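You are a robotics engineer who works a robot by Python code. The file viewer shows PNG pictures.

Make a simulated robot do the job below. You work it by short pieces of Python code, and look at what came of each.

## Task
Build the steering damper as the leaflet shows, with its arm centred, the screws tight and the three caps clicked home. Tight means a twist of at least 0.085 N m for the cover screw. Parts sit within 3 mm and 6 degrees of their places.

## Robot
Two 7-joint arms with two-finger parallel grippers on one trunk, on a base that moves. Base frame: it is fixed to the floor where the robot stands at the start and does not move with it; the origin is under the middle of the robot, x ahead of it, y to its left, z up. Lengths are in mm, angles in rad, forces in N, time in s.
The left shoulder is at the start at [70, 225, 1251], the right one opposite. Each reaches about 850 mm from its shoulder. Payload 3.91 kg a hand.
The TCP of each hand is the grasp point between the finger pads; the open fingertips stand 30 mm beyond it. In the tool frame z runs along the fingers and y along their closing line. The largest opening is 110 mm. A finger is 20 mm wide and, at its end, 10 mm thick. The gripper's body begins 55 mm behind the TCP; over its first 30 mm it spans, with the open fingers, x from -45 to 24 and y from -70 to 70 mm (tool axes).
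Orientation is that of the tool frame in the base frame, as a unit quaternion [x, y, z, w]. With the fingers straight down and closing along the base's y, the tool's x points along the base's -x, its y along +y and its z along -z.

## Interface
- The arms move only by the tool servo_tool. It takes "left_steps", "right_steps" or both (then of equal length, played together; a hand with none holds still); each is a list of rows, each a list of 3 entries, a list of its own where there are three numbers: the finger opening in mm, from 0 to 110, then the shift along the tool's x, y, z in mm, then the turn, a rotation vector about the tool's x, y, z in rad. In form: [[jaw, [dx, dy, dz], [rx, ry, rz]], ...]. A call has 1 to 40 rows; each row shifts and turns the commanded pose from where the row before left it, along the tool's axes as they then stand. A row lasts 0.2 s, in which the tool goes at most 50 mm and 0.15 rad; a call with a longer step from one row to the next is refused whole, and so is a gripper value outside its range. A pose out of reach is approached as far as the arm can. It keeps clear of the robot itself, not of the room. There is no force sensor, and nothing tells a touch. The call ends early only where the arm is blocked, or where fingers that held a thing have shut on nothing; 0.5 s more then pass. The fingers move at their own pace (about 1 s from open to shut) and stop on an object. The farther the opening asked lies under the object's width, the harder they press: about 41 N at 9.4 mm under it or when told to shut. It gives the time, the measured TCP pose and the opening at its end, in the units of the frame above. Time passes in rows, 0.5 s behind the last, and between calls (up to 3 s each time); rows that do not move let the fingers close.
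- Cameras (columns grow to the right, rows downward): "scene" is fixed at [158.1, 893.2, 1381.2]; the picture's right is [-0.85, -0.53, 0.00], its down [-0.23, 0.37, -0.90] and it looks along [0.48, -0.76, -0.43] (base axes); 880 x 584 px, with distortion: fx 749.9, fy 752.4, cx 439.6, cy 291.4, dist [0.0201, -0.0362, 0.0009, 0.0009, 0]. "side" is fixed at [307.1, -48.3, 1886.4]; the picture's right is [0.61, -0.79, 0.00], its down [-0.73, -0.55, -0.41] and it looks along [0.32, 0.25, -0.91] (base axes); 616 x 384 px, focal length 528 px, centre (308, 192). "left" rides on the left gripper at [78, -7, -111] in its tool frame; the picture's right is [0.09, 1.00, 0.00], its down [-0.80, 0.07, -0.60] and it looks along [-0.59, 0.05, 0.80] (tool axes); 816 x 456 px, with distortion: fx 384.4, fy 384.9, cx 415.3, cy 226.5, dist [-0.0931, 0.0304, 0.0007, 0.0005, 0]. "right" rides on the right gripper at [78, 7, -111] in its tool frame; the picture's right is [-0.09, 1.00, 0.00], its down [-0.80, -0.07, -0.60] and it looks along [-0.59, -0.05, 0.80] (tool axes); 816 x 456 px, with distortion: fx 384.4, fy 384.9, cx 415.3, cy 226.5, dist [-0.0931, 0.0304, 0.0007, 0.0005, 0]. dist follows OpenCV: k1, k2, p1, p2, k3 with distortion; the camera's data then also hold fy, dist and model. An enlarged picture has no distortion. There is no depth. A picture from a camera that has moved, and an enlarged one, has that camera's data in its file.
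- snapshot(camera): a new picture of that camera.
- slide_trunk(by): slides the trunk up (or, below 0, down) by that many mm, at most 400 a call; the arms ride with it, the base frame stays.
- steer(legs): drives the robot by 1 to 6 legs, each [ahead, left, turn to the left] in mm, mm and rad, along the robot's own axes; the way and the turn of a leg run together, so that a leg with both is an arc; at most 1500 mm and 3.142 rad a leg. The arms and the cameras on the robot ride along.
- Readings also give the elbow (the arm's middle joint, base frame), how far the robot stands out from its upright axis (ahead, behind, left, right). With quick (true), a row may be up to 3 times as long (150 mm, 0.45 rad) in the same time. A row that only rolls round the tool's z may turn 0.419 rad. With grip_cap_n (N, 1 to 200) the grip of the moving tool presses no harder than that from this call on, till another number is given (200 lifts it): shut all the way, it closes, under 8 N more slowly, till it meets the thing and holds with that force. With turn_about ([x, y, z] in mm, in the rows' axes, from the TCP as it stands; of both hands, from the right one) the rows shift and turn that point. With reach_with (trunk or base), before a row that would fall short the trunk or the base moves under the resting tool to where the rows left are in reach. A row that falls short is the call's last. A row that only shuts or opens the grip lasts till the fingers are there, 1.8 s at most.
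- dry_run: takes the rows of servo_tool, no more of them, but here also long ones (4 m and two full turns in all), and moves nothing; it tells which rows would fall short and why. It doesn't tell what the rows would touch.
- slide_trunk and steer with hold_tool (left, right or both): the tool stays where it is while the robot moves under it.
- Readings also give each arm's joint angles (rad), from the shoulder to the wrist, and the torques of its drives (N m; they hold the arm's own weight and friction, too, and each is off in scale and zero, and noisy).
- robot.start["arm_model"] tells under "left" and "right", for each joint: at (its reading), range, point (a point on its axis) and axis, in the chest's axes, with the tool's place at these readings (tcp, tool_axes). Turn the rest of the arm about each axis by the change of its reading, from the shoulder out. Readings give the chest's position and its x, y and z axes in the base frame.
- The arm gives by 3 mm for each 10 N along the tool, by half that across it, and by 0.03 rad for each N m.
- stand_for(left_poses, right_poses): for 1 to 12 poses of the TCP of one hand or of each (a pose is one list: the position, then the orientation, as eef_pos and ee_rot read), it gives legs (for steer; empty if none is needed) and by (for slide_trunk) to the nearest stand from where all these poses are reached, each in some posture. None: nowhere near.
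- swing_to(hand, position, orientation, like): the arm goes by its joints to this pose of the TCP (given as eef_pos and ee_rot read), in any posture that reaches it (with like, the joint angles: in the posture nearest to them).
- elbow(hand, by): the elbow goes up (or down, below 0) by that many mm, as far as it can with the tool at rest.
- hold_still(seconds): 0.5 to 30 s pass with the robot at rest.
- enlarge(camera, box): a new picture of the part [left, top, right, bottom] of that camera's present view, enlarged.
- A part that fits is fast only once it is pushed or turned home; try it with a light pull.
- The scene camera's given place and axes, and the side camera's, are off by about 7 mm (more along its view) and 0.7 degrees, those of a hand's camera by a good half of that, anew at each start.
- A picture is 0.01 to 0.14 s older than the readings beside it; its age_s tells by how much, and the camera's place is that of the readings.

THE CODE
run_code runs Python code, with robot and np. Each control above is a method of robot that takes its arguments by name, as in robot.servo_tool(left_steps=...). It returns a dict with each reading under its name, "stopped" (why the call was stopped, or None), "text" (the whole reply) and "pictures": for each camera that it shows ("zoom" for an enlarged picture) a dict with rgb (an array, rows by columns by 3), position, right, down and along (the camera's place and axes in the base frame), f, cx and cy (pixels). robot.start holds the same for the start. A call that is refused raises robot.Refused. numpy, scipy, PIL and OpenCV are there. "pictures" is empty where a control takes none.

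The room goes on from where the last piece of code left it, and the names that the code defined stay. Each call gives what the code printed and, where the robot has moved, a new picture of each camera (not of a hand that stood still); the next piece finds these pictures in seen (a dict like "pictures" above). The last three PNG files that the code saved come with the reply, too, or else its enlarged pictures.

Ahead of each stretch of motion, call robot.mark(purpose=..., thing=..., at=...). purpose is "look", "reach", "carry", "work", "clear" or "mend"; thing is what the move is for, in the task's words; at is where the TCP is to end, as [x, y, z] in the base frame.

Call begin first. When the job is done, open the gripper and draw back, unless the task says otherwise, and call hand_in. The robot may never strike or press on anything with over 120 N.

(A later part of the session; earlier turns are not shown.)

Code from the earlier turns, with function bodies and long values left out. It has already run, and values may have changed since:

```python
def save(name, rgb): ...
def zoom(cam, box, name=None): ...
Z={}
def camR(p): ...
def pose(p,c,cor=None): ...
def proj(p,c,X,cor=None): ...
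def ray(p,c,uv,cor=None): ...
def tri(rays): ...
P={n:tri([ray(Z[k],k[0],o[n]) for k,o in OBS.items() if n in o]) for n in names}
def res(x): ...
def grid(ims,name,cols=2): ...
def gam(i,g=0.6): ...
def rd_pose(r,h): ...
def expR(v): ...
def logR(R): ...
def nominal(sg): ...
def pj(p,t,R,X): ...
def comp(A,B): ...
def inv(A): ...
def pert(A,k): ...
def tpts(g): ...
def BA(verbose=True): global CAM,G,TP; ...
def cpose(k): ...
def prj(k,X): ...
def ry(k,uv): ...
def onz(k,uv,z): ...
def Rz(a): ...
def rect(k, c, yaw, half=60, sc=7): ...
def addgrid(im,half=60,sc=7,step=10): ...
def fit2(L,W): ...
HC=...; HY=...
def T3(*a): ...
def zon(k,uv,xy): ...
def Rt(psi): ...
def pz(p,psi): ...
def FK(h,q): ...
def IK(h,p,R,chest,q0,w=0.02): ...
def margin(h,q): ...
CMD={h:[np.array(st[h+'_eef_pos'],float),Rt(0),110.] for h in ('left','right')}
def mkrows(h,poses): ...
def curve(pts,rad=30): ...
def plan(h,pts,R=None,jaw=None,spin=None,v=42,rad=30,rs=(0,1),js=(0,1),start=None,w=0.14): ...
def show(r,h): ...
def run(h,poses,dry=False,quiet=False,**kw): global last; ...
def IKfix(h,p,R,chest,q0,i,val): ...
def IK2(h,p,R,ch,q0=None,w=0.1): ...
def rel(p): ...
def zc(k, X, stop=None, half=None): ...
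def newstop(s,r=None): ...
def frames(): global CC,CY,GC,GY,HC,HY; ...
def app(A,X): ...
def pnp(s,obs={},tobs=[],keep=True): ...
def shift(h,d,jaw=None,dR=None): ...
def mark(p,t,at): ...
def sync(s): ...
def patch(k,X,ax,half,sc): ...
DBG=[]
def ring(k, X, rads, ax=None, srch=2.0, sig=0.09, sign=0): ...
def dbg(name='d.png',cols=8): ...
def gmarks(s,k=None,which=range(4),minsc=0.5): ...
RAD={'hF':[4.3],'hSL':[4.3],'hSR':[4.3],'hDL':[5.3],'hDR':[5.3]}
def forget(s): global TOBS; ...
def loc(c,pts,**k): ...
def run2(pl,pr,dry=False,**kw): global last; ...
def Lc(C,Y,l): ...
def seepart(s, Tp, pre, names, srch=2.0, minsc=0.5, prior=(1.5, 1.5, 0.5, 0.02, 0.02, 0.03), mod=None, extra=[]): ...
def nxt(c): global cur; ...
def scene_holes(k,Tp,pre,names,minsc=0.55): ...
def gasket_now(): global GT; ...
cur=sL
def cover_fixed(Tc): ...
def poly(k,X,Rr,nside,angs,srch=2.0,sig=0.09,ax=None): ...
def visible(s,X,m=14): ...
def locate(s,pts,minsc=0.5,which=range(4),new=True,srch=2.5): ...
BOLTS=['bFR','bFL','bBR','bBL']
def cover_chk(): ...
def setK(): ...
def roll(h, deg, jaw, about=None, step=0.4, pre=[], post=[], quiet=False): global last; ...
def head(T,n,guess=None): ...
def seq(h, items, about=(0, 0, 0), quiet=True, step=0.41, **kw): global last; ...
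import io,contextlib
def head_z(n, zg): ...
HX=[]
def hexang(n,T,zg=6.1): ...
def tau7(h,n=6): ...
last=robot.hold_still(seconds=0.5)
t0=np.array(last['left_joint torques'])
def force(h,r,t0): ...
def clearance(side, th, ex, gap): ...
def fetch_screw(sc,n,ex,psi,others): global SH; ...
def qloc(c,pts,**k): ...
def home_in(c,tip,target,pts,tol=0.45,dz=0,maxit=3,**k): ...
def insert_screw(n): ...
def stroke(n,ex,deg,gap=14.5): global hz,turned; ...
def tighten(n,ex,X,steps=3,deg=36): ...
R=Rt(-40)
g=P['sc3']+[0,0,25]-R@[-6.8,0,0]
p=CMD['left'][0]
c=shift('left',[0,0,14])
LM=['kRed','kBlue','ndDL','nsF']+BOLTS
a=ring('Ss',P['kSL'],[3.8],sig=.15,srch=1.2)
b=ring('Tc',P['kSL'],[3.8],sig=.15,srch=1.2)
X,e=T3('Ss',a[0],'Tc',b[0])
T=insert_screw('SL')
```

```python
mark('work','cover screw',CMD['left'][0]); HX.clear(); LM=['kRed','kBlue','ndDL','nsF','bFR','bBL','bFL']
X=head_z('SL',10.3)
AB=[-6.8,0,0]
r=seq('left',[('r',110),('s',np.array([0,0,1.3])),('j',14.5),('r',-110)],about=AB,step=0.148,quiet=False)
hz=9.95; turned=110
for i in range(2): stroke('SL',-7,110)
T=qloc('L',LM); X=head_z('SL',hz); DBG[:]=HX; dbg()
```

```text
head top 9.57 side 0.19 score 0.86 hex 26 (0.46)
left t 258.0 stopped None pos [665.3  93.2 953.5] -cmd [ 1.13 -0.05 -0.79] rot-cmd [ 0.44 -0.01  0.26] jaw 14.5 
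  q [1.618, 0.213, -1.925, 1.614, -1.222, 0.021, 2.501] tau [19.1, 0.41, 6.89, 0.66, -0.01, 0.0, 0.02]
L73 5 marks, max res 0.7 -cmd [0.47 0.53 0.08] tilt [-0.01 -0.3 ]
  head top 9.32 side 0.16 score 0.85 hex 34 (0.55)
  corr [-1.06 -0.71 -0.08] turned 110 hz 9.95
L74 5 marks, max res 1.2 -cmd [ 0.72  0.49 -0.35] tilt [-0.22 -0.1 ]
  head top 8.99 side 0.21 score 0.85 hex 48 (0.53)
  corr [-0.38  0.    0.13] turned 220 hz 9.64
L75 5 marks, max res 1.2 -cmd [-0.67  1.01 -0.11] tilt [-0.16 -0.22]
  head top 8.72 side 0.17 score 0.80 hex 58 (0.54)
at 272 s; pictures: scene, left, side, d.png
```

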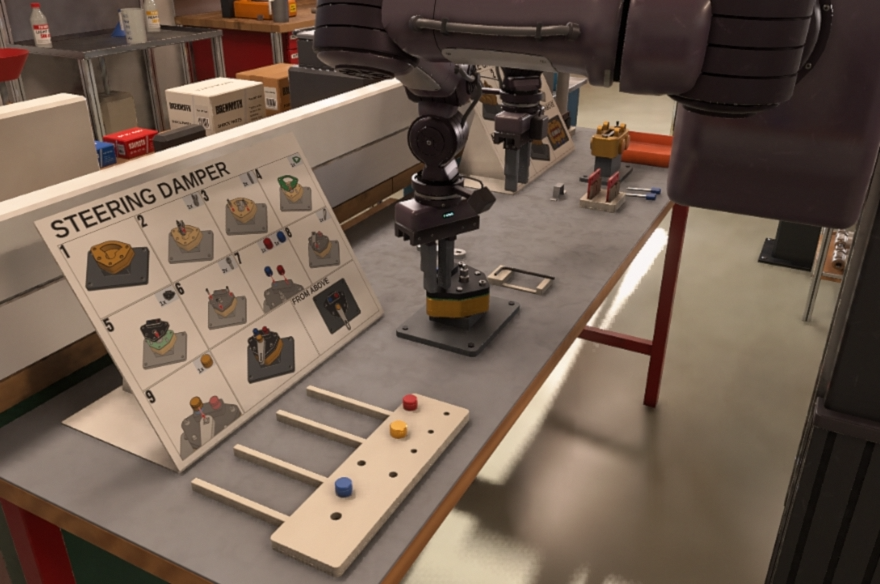

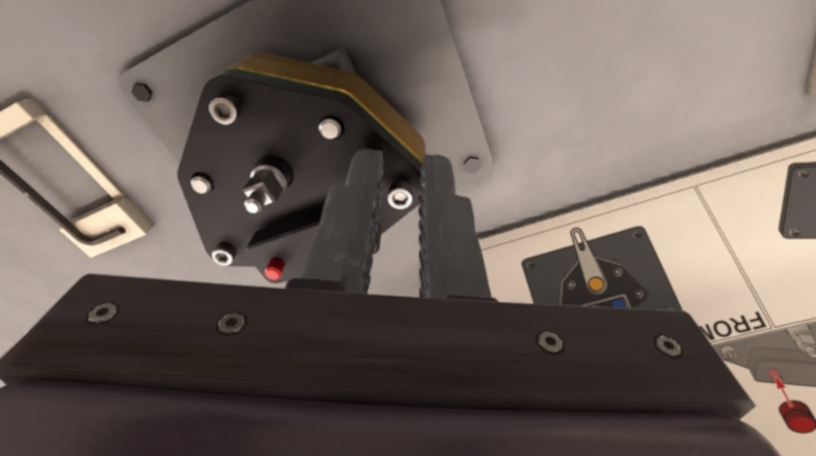

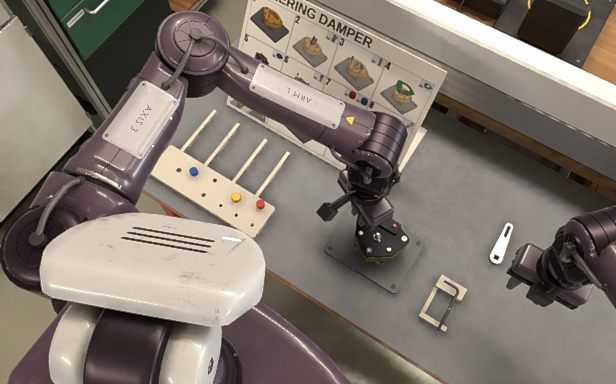

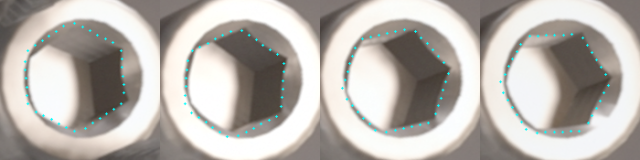

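```python
f=io.StringIO()
with contextlib.redirect_stdout(f):
    for i in range(10): stroke('SL',-7,110)
print('\n'.join(l for l in f.getvalue().split('\n') if 'head top' in l))
T=qloc('L',LM); X=head_z('SL',hz); print(turned,hz)
T=tighten('SL',-6.7,X)
```

```text
head top 8.72 side 0.17 score 0.78 hex 58 (0.54)
  head top 8.33 side 0.15 score 0.81 hex 4 (0.53)
  head top 8.18 side 0.19 score 0.87 hex 14 (0.47)
  head top 7.87 side 0.19 score 0.86 hex 20 (0.49)
  head top 7.49 side 0.17 score 0.82 hex 34 (0.56)
  head top 7.11 side 0.15 score 0.83 hex 50 (0.52)
  head top 6.88 side 0.17 score 0.84 hex 2 (0.52)
  head top 6.50 side 0.15 score 0.85 hex 8 (0.50)
  head top 6.20 side 0.15 score 0.87 hex 16 (0.53)
  head top 5.97 side 0.17 score 0.82 hex 20 (0.44)
L86 5 marks, max res 1.0 -cmd [-0.    0.87  0.42] tilt [-0.03 -0.36]
  head top 5.59 side 0.15 score 0.85 hex 36 (0.54)
1430 6.283333333333335
[ 0.28 -0.93 -1.08]
L87 2 marks, max res 0.6 -cmd [0.22 0.61 0.29] tilt [ 0.03 -0.24]
36 [0.41, 0.39, -0.09] 8.0 (np.int64(8), np.float64(0.6))
  head [-0.55  0.09  6.04] in tool [-6.4  -0.11 25.  ] 0.84
L88 2 marks, max res 0.3 -cmd [0.16 0.23 0.05] tilt [-0.19 -0.1 ]
72 [-0.32, 0.48, 0.01] 8.5 (np.int64(0), np.float64(0.49))
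  head [-0.44 -0.08  5.82] in tool [-6.15 -0.04 25.  ] 0.69
L89 2 marks, max res 0.1 -cmd [-0.24  0.33  0.2 ] tilt [ 0.   -0.25]
108 [0.07, 0.01, -0.1] 8.4 (np.int64(56), np.float64(0.56))
  head [-0.62 -0.12  5.96] in tool [-6.34 -0.11 25.  ] 0.64
at 346 s; pictures: scene, left, side, d.png
```

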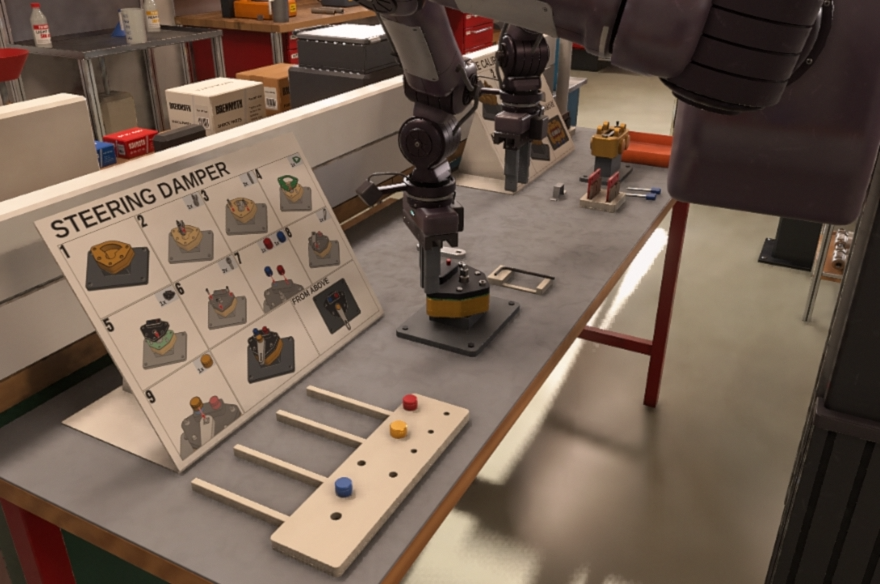

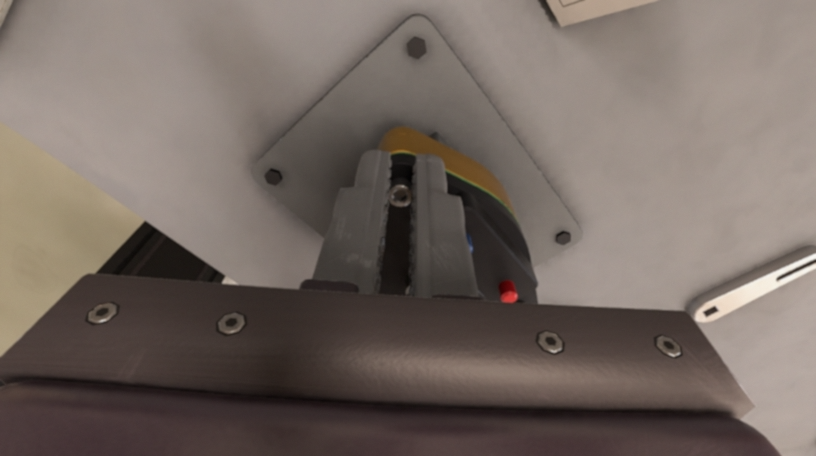

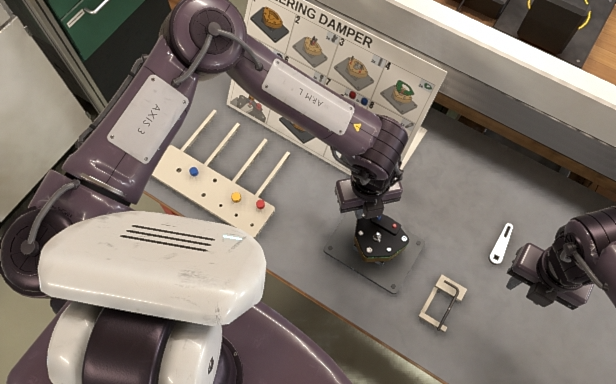

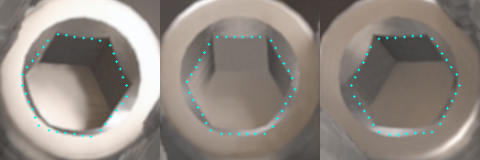

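```python
RAD.update(red=[8.0],blue=[8.0],gold=[8.8])
def fixed_pt(n,sig=.15,srch=2.5):
    zc('Sx',P[n],half=40); zc('Tx',P[n],half=40)
    a=ring('Sx',P[n],RAD[n],sig=sig,srch=srch); b=ring('Tx',P[n],RAD[n],sig=sig,srch=srch); X,e=T3('Sx',a[0],'Tx',b[0]); print(n,X,X-P[n],e,round(a[3],2),round(b[3],2)); return X,min(a[3],b[3])
for n in ('red','blue','gold'):
    X,s_=fixed_pt(n)
    if s_>0.5: P[n]=X
dbg()
mark('clear','cover screw',CMD['left'][0]+[0,0,45])
r=seq('left',[('j',14.5)])
R=Rt(-70); g=P['red']+[0,0,20]; mark('reach','red cap',g); p=CMD['left'][0]; c=shift('left',[0,0,14])
r=run('left',[c]+plan('left',[p+[0,0,42],g+[0,0,60],g+[-1,-0.5,15]],R,jaw=28,js=(.3,1),rs=(.1,.88),rad=20,start=c),quiet=True)
T=qloc('L',['red','gold'],srch=3); e=app(inv(T),P['red']); print(e)
```

```text
red [580.35 282.73 875.72] [0.12 0.54 0.28] [0.05 0.05] 0.93 0.85
blue [552.68 444.47 875.88] [0.07 0.67 1.03] [0.24 0.24] 0.92 0.67
gold [562.   333.33 874.79] [-0.19  0.88  0.81] [0.14 0.14] 0.91 0.89
red:0.79 gold:0.60 resid [ 0.1 -0.1  0.1  0.4 -0.   0.1 -0.1 -0.1 -0.3 -0.3]
L90 [579.44 283.2  909.64] sd [0.25 0.08 0.3 ] | -read [ 0.24  0.9  -0.46] [0.02 0.02 0.03] | -cmd [ 0.09  0.97 -1.07] [ 0.11 -0.05  0.39] | tilt [ 0.11 -0.05]
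[-0.81  0.64 33.93]
at 350 s; pictures: scene, left, side, d.png
```

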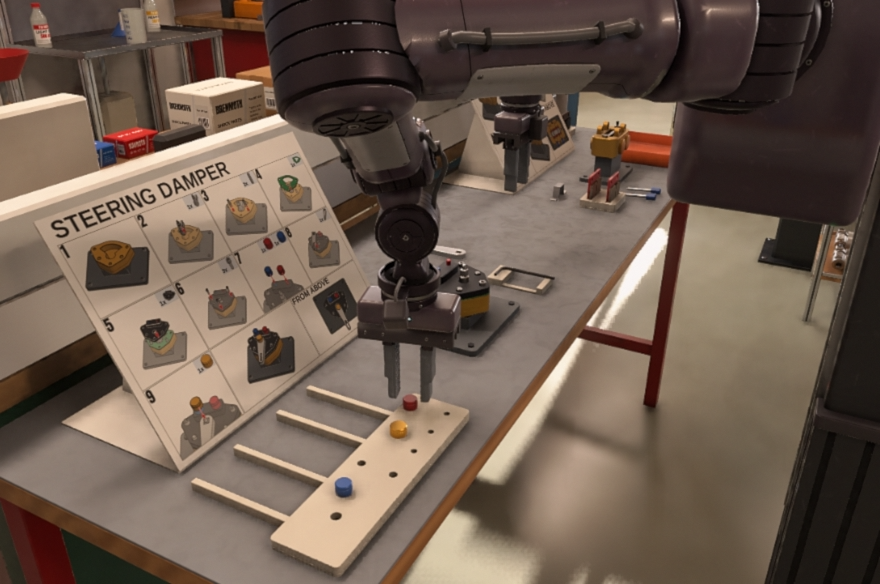

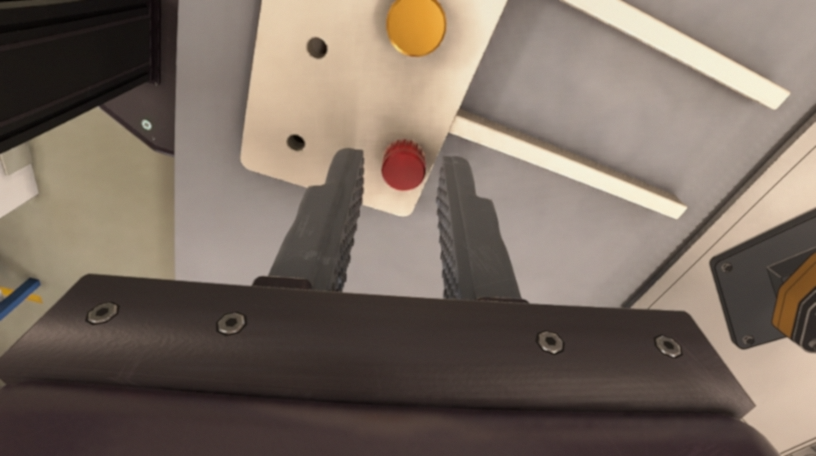

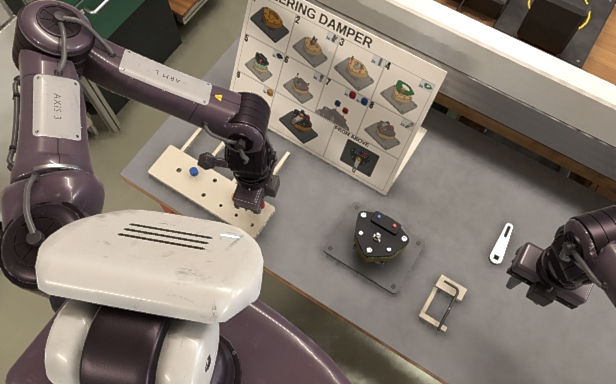

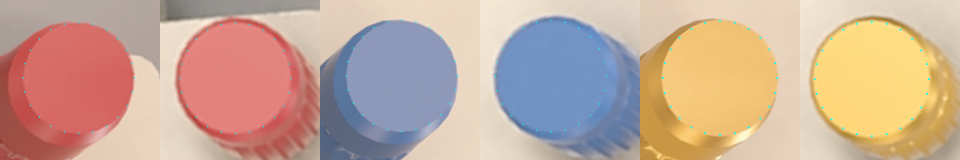

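```python
def cap_see(n,T,guess,post):
    X=app(T,guess); zc('Lc_',X,cur); a=ring('Lc_',X,RAD[n]); zc('Ss',X-[0,0,10],half=30); b=ring('Ss',a[1],RAD[n],sig=.15,srch=2.5)
    Y,e=T3('Lc_',a[0],'Ss',b[0]); print('  cap top',Y-post,'in tool',app(inv(T),Y),e,round(a[3],2),round(b[3],2),'| hand cam only',app(inv(T),a[1])); return app(inv(T),Y)
def fetch_cap(n,post,h,psi,lift=70):
    sync(cur); R=CMD['left'][1]; R=Rt(np.degrees(np.arctan2(R[1,1],R[0,1]))-90); g=P[n]+[0,0,20]
    r=run('left',[(g+[0,0,7],R,26),(g+[0,0,2],R,26),(g,R,26),(g,R,26),(g,R,0)],quiet=True); print(r['left_gripper_width'])
    R=Rt(psi); tg=post+[0,0,h+20+4]; mark('carry',n+' cap',tg-[0,0,12]); tg=tg+[1.5,0,0]
    a=shift('left',[0,0,10])
    r=run('left',[a]+plan('left',[a[0]+[0,-10,lift],tg+[0,0,24],tg],R,rad=22,start=a),quiet=True)
    T=qloc('L',LM); c=cap_see(n,T,[0,0,20],post)
    save('a.png',gam(Z['Ss']['rgb'],.8)[50:550,150:750]); dbg(); return T,c
P['nsL']=P['hSL']+[-0.3,0.1,17.5]; RAD['nsL']=[3.3]
LM=['kBlue','ndDL','ndDR','nsF']+BOLTS
T,CP=fetch_cap('red',P['kRed'],14,-68)
```

```text
16.3
L91 2 marks, max res 1.7 -cmd [-2.41 -0.79  2.69] tilt [ 0.01 -0.07]
  cap top [-1.07 -0.88 19.15] in tool [-0.01 -0.2  21.54] [0.1 0.1] 0.68 0.62 | hand cam only [ 0.91 -0.12 20.  ]
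at 354 s; pictures: scene, left, side, a.png, d.png
```

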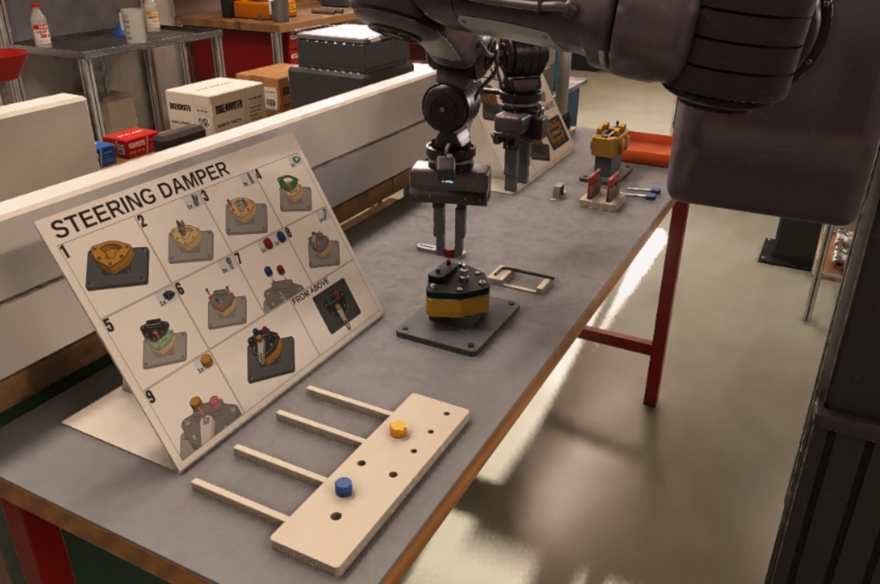

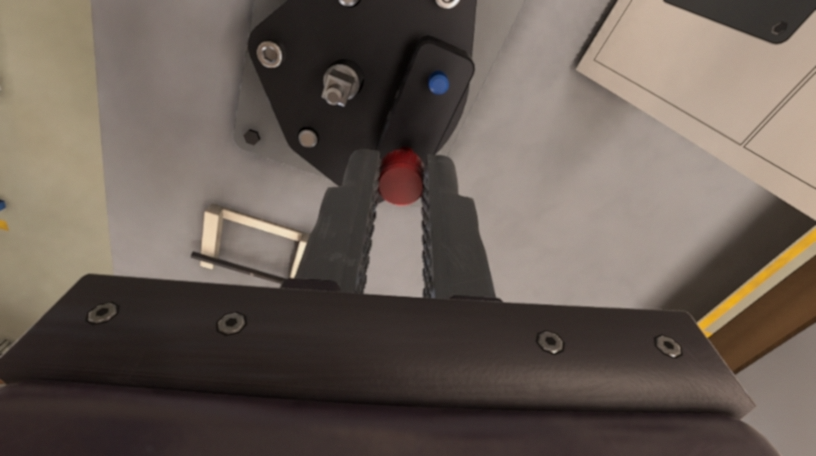

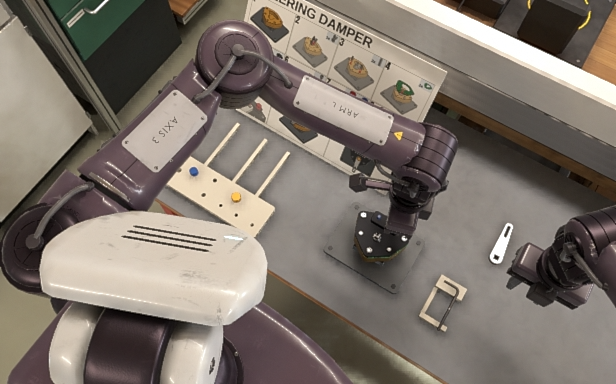

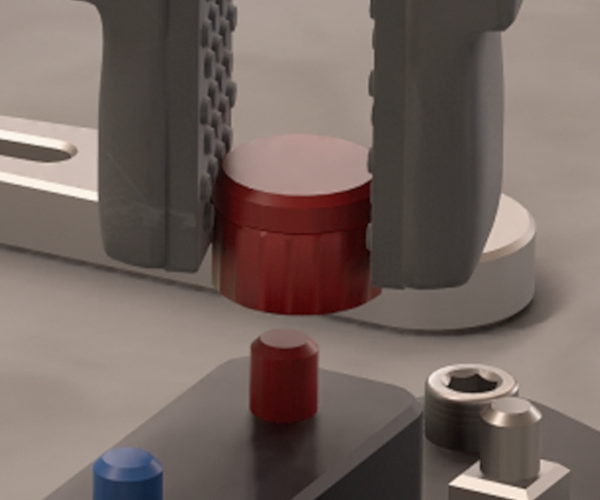

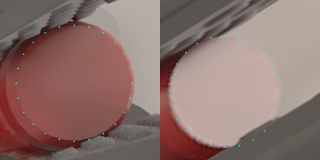

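```python
RAD['red']=RAD['blue']=[7.7,7.8,7.9,8.0]
def cap_on(n,post,h,ph,over=4):
    global T,t0,CP
    CP=cap_see(n,TP[cur],CP,post); sync(cur)
    T,e=home_in('L',CP+[0,0,h],post+[0,0,1.6],LM,tol=0.7,minsc=0.6); t0=np.array(last['left_joint torques'])
    if np.hypot(*e[:2])<0.7:
        sync(cur); p,R,j=CMD['left']; D=app(T,CP+[0,0,h])[2]-post[2]+ph; mark('work',n+' cap',p-[0,0,D])
        r=run('left',[(p+[e[0],e[1],-d],R,0) for d in (1.2,3,5,D-2,D,D+over/2,D+over)],quiet=True)
        cap_state(n,post)
def cap_state(n,post):
    global T
    T=qloc('L',LM,minsc=0.6); cap_see(n,T,CP,post); print('  force N',(1000*force('left',last,t0)).round(0)); DBG.clear()
    save('a.png',gam(Z['Ss']['rgb'],.8)[100:450,200:700])
cap_on('red',P['kRed'],14,8)
```

```text
cap top [-1.06 -0.81 19.19] in tool [ 0.04 -0.17 21.49] [0.1 0.1] 0.8 0.63 | hand cam only [ 0.04 -0.07 21.54]
L92 3 marks, max res 0.5 -cmd [ 0.54 -0.17 -1.12] tilt [-0.02  0.07]
  left over [-0.46  0.19  1.12]
L93 3 marks, max res 0.7 -cmd [ 0.34 -0.11  3.77] tilt [0.13 0.05]
  cap top [0.43 0.18 6.05] in tool [ 0.23 -0.02 21.21] [0.04 0.04] 0.79 0.8 | hand cam only [ 0.05 -0.06 21.49]
  force N [  1.  -1. -11.]
at 356 s; pictures: scene, left, side, a.png
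```

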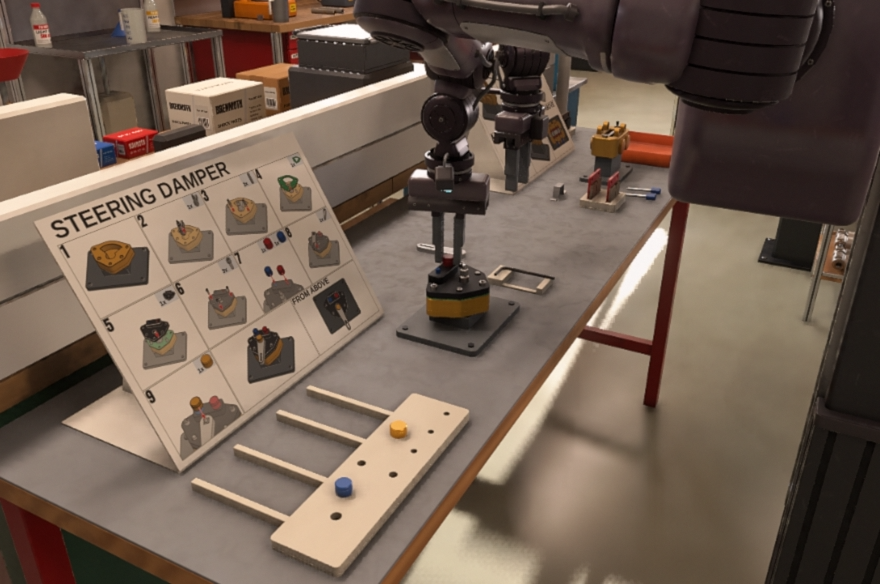

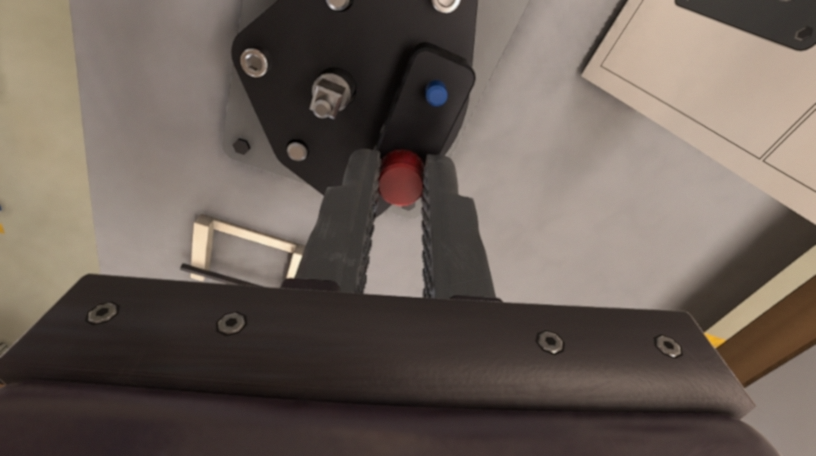

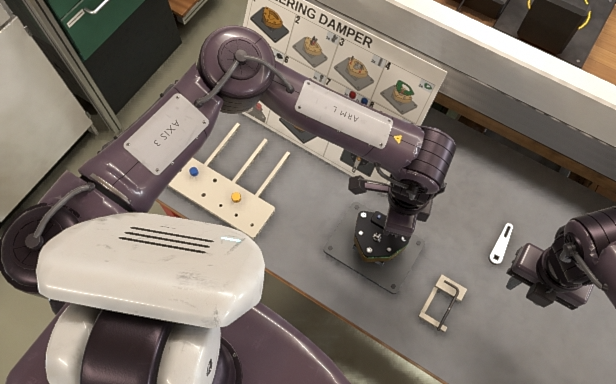

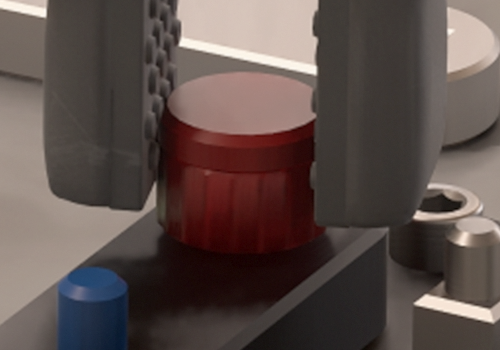

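```python
def press_pull(n,post,extra=2.5,pull=1.5):
    d=TP[cur][0][2]-CMD['left'][0][2]; V=lambda z:('s',np.array([0,0,z]))
    seq('left',[V(-extra),V(0),V(0),V(extra+d/2),V(d/2),V(pull)]); cap_state(n,post)
press_pull('red',P['kRed'])
```

```text
L94 3 marks, max res 0.7 -cmd [-0.04 -0.17 -2.32] tilt [0.1  0.17]
  cap top [ 0.02 -0.05  5.01] in tool [ 0.08 -0.07 21.43] [0.01 0.01] 0.8 0.8 | hand cam only [ 0.05 -0.06 21.49]
  force N [2. 1. 7.]
at 358 s; pictures: scene, side, a.png
```

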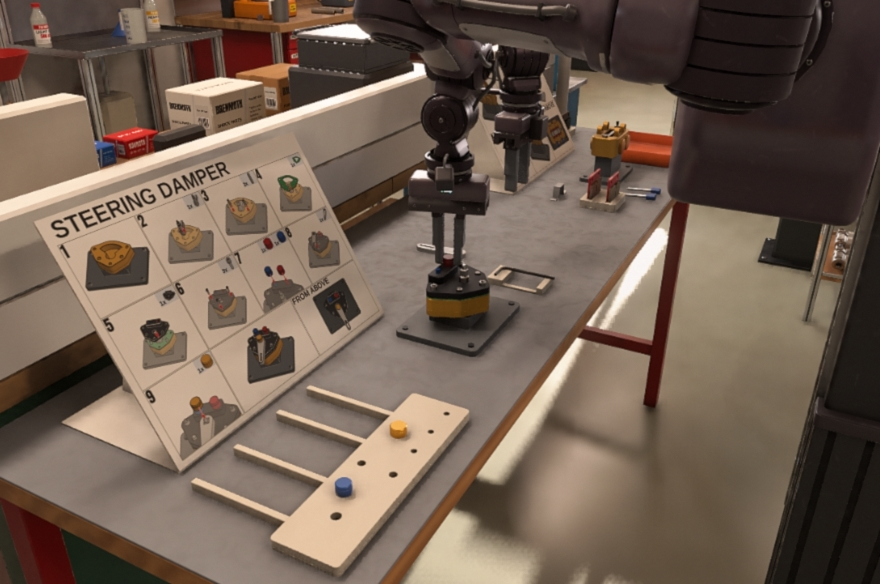

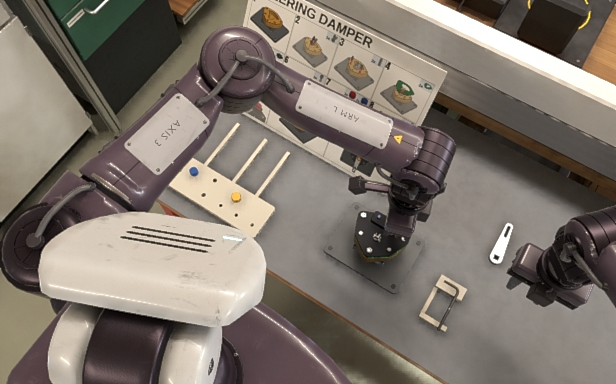

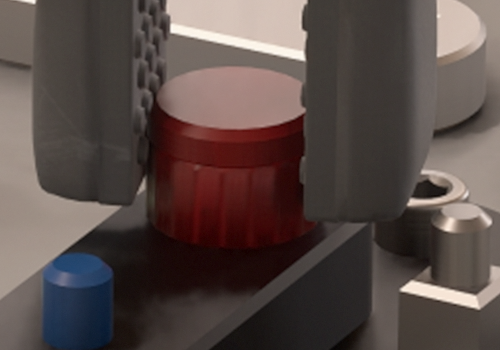

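```python
P['nRed']=app(T,[0.08,-0.07,21.43]); RAD['nRed']=[7.8,7.9]
mark('clear','red cap',CMD['left'][0]+[0,0,35])
r=seq('left',[('s',np.array([0,0,-2.0])),('j',26)])
R=Rt(-45); g=P['blue']+[0,0,20]; mark('reach','blue cap',g); p=CMD['left'][0]; c=shift('left',[0,0,14])
pl=[c]+plan('left',[p+[0,0,38],g+[0,0,55],g+[-2,-0.5,16]],R,jaw=28,js=(.3,1),rs=(.1,.88),rad=20,start=c)
d=run('left',pl,dry=True)
if 'every row' in d['text']:
    r=run('left',pl)
    T=qloc('L',['blue'],srch=3); e=app(inv(T),P['blue']); print(e)
    LM=['nRed','ndDL','ndDR','nsF']+BOLTS
    if np.abs(e[:2]).max()<3: T,CP=fetch_cap('blue',P['kBlue'],13,-68,lift=55)
```

```text
14 rows: every row is in reach
left t 362.5 stopped None pos [551.2 442.9 911.4] -cmd [ 0.52 -1.07 -0.48] rot-cmd [ 0.02 -0.26  0.08] jaw 26.5 
  q [1.642, 1.354, -2.154, 1.969, -1.082, -0.183, 1.269] tau [10.26, -0.05, 6.17, 2.09, -0.1, -0.07, 0.06]
blue:0.81 resid [ 0.5  0.1  0.1  0.2 -0.2  0.1 -0.3 -0.1 -0.6 -0.2]
L95 [551.32 442.51 911.64] sd [0.29 0.07 0.37] | -read [ 0.12 -0.39  0.24] [ 0.09 -0.1   0.07] | -cmd [ 0.63 -1.47 -0.24] [ 0.1  -0.36  0.15] | tilt [ 0.1  -0.36]
[ 0.53  2.15 35.77]
16.8
L96 2 marks, max res 0.7 -cmd [ 0.21  0.88 -1.08] tilt [-0.16  0.41]
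  cap top [ 1.88 -0.06 15.73] in tool [-0.94 -0.04 20.19] [0.03 0.03] 0.82 0.74 | hand cam only [-0.84 -0.07 20.  ]
at 368 s; pictures: scene, left, side, a.png, d.png
```

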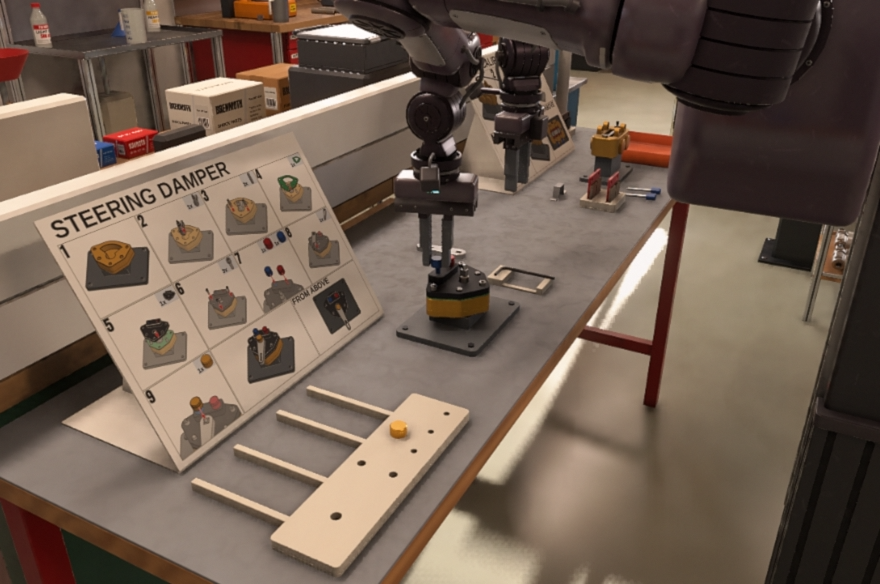

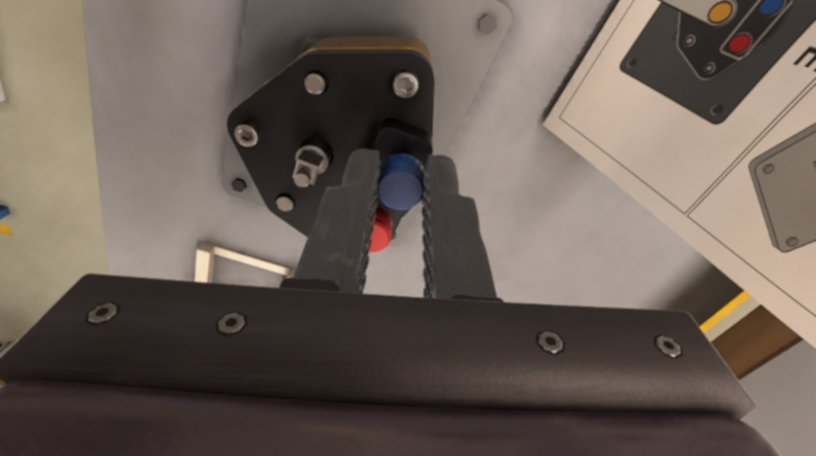

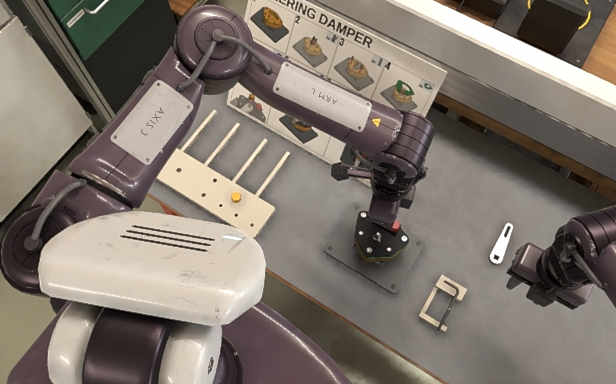

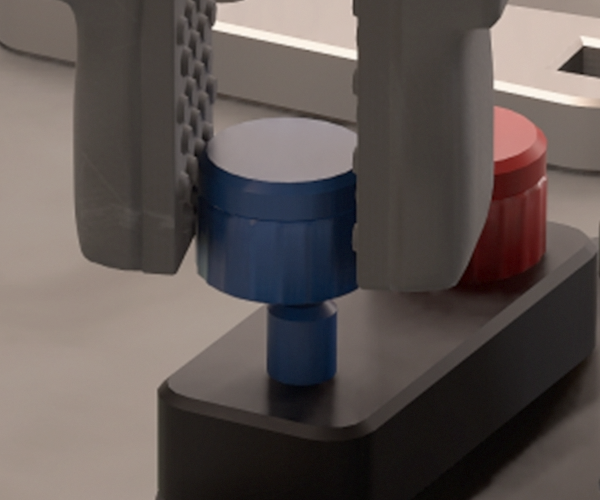

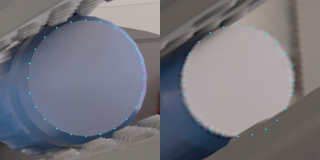

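```python
LM=['nsL','ndDL','ndDR','nsF']+BOLTS
cap_on('blue',P['kBlue'],13,8,over=5.5)
top=app(T,CP)[2]-P['kBlue'][2]
if top<6.5: press_pull('blue',P['kBlue'],extra=0.5 if top<5.4 else 2.5,pull=2.0 if top<5.4 else 1.2)
```

```text
cap top [ 1.86 -0.04 15.73] in tool [-0.91 -0.05 20.18] [0.03 0.03] 0.82 0.74 | hand cam only [-0.92 -0.09 20.19]
L97 4 marks, max res 2.0 -cmd [-0.13 -0.66 -0.24] tilt [-0.14  0.36]
  left over [0.1  0.65 0.24]
L98 3 marks, max res 1.2 -cmd [-0.05  0.16  5.63] tilt [-0.17  0.34]
  cap top [0.03 0.13 5.07] in tool [-0.96 -0.07 20.25] [0.04 0.04] 0.77 0.59 | hand cam only [-0.93 -0.12 20.19]
  force N [ -0.  -2. -13.]
L99 3 marks, max res 1.5 -cmd [-0.07  0.15 -1.95] tilt [-0.13  0.38]
  cap top [0.02 0.13 5.09] in tool [-0.96 -0.06 20.27] [0.06 0.06] 0.76 0.59 | hand cam only [-0.93 -0.12 20.19]
  force N [-1. -1.  4.]
at 372 s; pictures: scene, left, side, a.png
```

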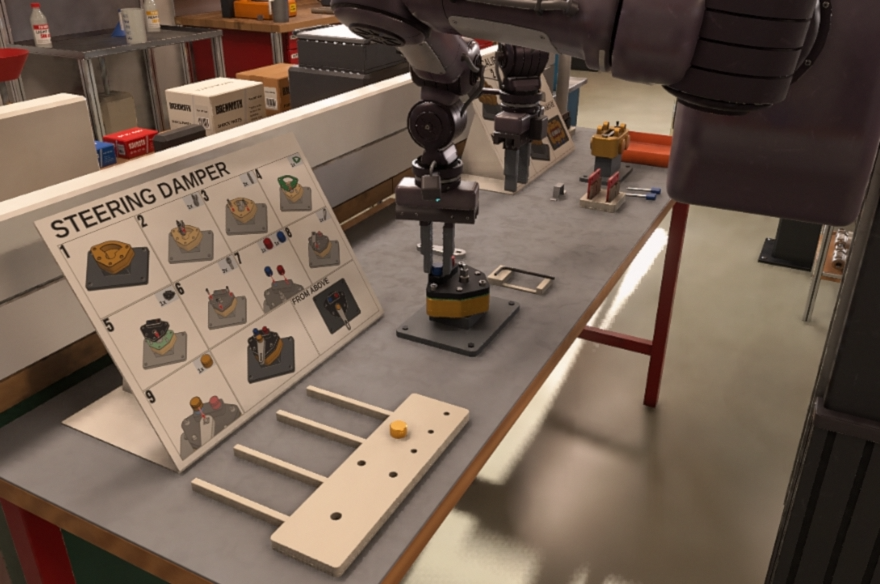

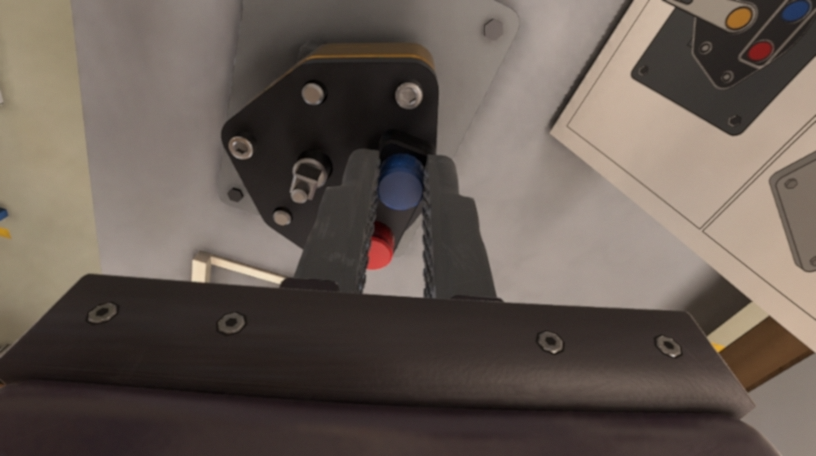

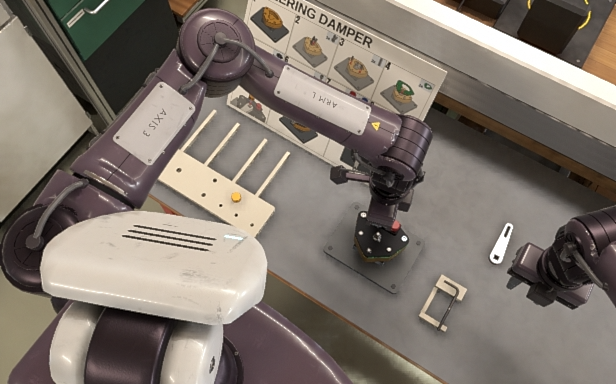

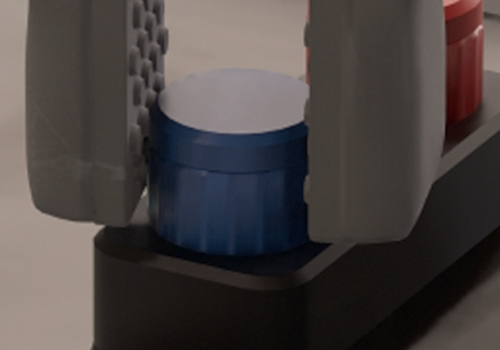

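```python
P['nBlue']=app(T,CP); RAD['nBlue']=[7.8,7.9]
AC=np.mean([P[f'aq{i}'] for i in range(4)],0)
s1=onz('R1a',(904-816,66),AC[2]); s2=onz('R1a',(1077-816,156),AC[2]); AY=np.arctan2(*((s1+s2)/2-AC)[1::-1]); print(AC,np.degrees(AY),np.linalg.norm(s1-AC),np.linalg.norm(s2-AC))
mark('clear','blue cap',CMD['left'][0]+[0,0,35])
r=seq('left',[('s',np.array([0,0,-1.7])),('j',26)])
CMD['right']=[rd_pose(r,'right')[0],CMD['right'][1],40.]
g=P['gold']+[0,0,20]; p=CMD['left'][0]; c=shift('left',[0,0,14])
pl=[c]+plan('left',[p+[0,0,38],g+[0,0,55],g+[-1,0,22]],Rt(-60),jaw=30,js=(.3,1),rs=(.1,.88),rad=20,start=c)
psa=np.degrees(AY)-360; ga=Lc(AC,AY,[22,0,22]); mark('reach','arm',ga)
pr=plan('right',[ga+[0,0,70],ga+[0,0,16]],Rt(psa),spin=psa+175,jaw=34,rs=(0,.85),rad=30)
d=run2(pl,pr,dry=True)
if 'every row' in d['text']:
    r=run2(pl,pr)
    T=nxt('R'); zc('Ra',Lc(AC,AY,[25,0,0]),cur,half=190)
    zc('Tc',HC+[0,0,25],half=45)
    grid([addgrid(rect('Ra',Lc(AC,AY,[30,0,0]),AY,half=50,sc=6),half=50,sc=6),addgrid(rect('Tc',HC+[0,0,31],HY,half=15,sc=20),half=15,sc=20,step=5)],'a.png')
```

```text
[ 781.29 -165.98  859.71] 8.358112508933615 74.82456465874733 51.27321480435557
24 rows: every row is in reach
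left t 379.3 stopped None pos [559.5 333.3 919. ] -cmd [-1.5  -0.03  2.21] rot-cmd [ 0.36 -0.07 -0.  ] jaw 29.7 
  q [1.634, 1.058, -2.152, 2.087, -1.091, -0.232, 1.407] tau [12.5, -0.13, 5.98, 1.96, 0.05, 0.05, 0.07]
right t 379.3 stopped None pos [ 804.3 -163.   899.5] -cmd [ 1.25 -0.22  1.79] rot-cmd [-0.23 -0.02  0.25] jaw 33.8 
  q [1.419, 0.611, -1.854, 1.166, -1.183, 0.024, 2.077] tau [16.7, 0.58, 6.25, -0.51, -0.16, -0.07, -0.09]
at 379 s; pictures: scene, right, left, side, a.png
```

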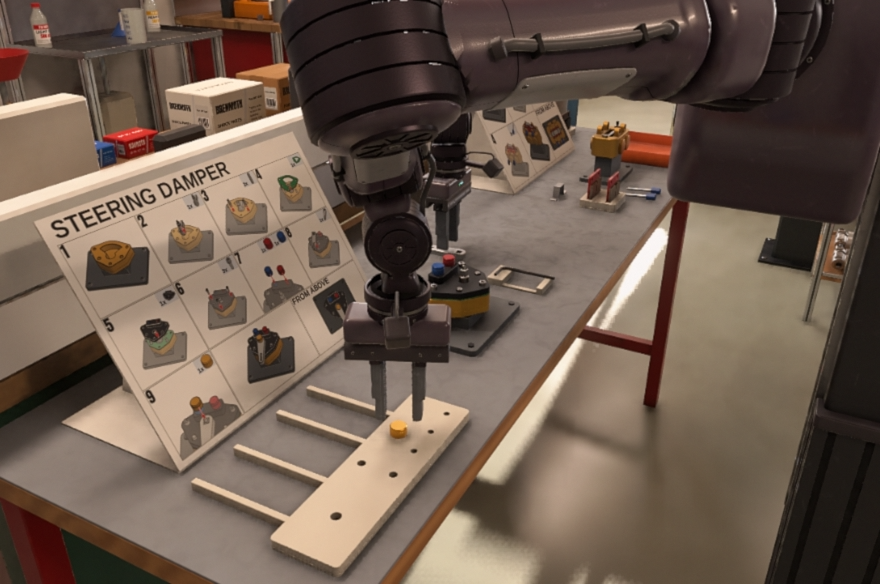

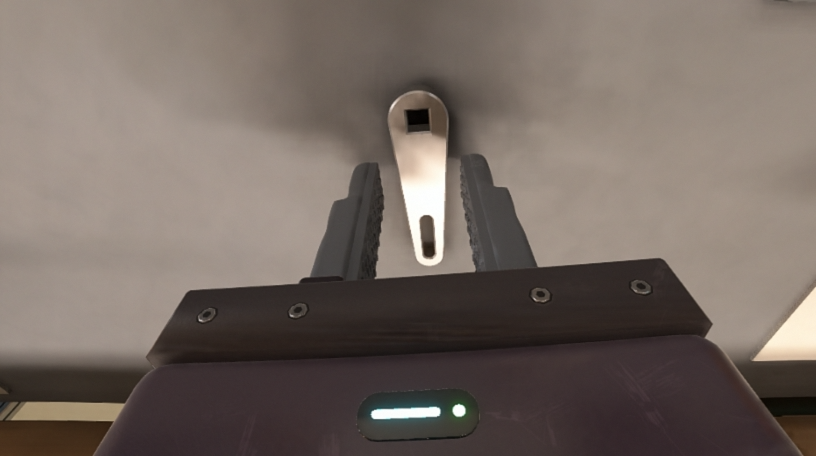

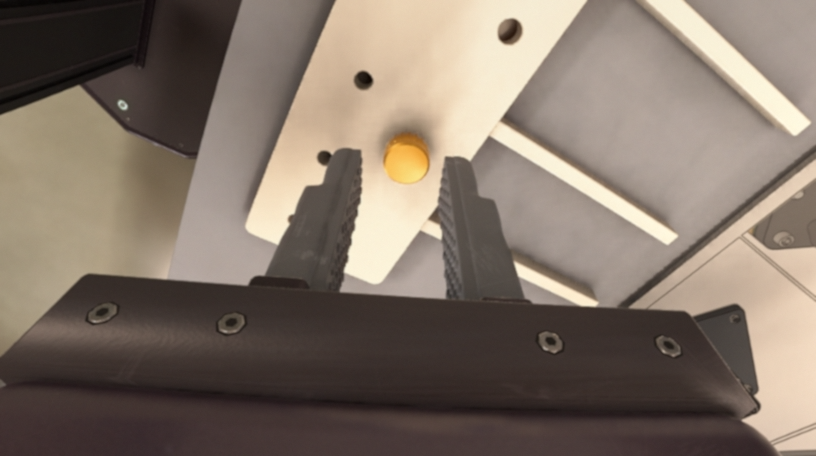

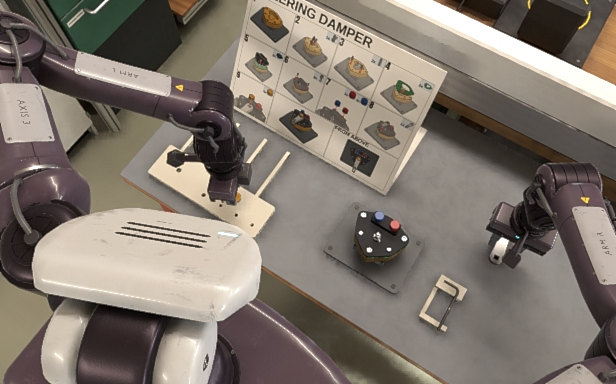

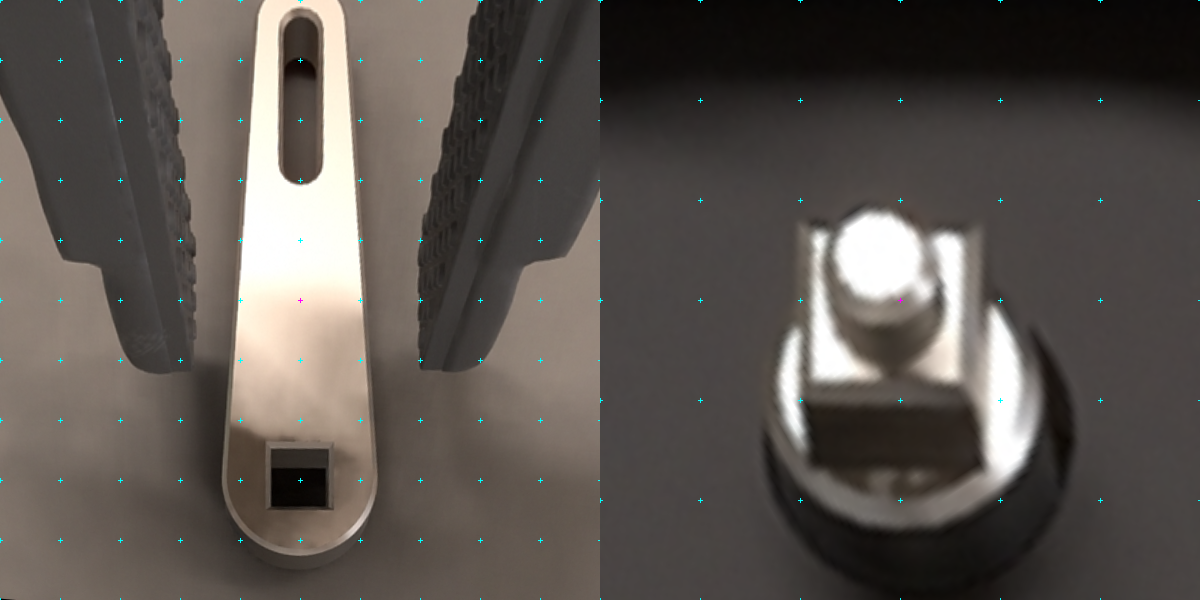

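```python
def lever_see(Tp,kS=None,prior=(1.5,1.5,.3,.005,.01,.05)):
    ex=[]; ax=[Tp[1][:,0],Tp[1][:,1]]
    zc('Rq',Tp[0],cur); o=poly('Rq',Tp[0],7.9,4,np.arange(41,49.1,1),ax=ax); ex.append(('Rq',np.zeros(3),o[0])); print('  sq',o[2]-45,round(o[3],2),end='')
    zc('Rq2',app(Tp,[60,0,0]),cur)
    for x in (53,75):
        l=np.array([x,0,0.]); o=ring('Rq2',app(Tp,l),[3.7,3.8],srch=2.5); print(' slot',round(o[3],2),end='')
        if o[3]>0.38 and visible(cur,app(Tp,l+[3,0,0])): ex.append(('Rq2',l,o[0]))
    if kS:
        o=poly(kS,Tp[0],7.9,4,np.arange(43,47.1,1),ax=ax,sig=.15); print(' scene',round(o[3],2),end='')
        if o[3]>0.5: ex.append((kS,np.zeros(3),o[0]))
    return seepart(cur,Tp,'a',[],extra=ex,prior=prior)
DBG.clear(); Ta=lever_see((AC,Rz(AY))); sync(cur)
g=app(Ta,[22,0,22]); R=Rt(psa)
r=run('right',[(g+[0,0,8],R,32),(g+[0,0,2],R,32),(g,R,32),(g,R,32),(g,R,0)])
T=nxt('R'); Ta=lever_see(Ta,prior=(1.5,1.5,.7,.003,.003,.05)); AT=comp(inv(T),Ta); print(AT[0])
if 20<r['right_gripper_width']<27:
    R=Rt(np.degrees(HY)-180); tg=P['nvt']+[0,0,10+4.5]-R@AT[0]; mark('carry','arm',tg-[0,0,21.5]); a=shift('right',[0,0,10])
    pr=[a]+plan('right',[g+[-15,10,90],tg+[0,0,25],tg],R,spin=176.3,rs=(0.03,.88),rad=30,start=a)
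    d=run('right',pr,dry=True)
    if 'every row' in d['text']:
        r=run('right',pr); D0=list(DBG)
        LM=['nRed','nBlue','nsL','nsR','ndDL','ndDR']+BOLTS
        T=qloc('R',LM,minsc=0.6,srch=3); zc('Ss',P['nvt']+[-10,0,5],half=36); Ta=lever_see(comp(T,AT),'Ss',prior=(1,1,.7,.005,.01,.05)); print(comp(inv(T),Ta)[0], Ta[0]-P['nvt'],np.degrees(logR(Ta[1]@Rz(-HY-np.pi))))
        save('a.png',gam(Z['Ss']['rgb'],.8))
dbg()
```

```text
sq 0.0 0.74 slot 0.63 slot 0.62  part resid [-0.2 -0.8  0.5  2.  -0.3 -1.1] shift [ 0.85  0.14 -0.16] [ 0.    0.72 -0.15]
right t 380.9 stopped None pos [ 803.2 -162.   882.2] -cmd [-0.96  0.54  0.93] rot-cmd [ 0.02 -0.23  0.02] jaw 22.8 
  q [1.396, 0.606, -1.852, 1.154, -1.159, 0.014, 2.08] tau [17.16, 0.85, 5.75, -0.42, -0.13, -0.07, -0.14]
  sq 0.0 0.85 slot 0.62 slot 0.26  part resid [-0.  -0.3  0.   0.4] shift [ 0.73  0.73 -0.56] [ 0.    0.08 -0.68]
[20.77  0.13 23.13]
26 rows: every row is in reach
right t 387.3 stopped None pos [626.9  42.9 983.9] -cmd [-0.03  0.45  0.41] rot-cmd [-0.12  0.22 -0.05] jaw 22.8 
  q [1.791, 0.307, -2.019, 1.885, -1.147, 0.086, -0.019] tau [14.79, 0.42, 6.71, -0.76, -0.24, -0.18, -0.13]
R13 8 marks, max res 2.2 -cmd [-0.24  0.97  0.7 ] tilt [-0.23  0.21]
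  sq 0.0 0.89 slot 0.66 slot 0.27 scene 0.34  part resid [ 0.  0. -0. -0.] shift [-0.02 -0.05  0.04] [ 0.   -0.06  0.27]
[20.79  0.08 23.09] [-0.31  0.92 15.16] [-0.16 -0.75 -0.61]
at 387 s; pictures: scene, right, side, a.png, d.png
```

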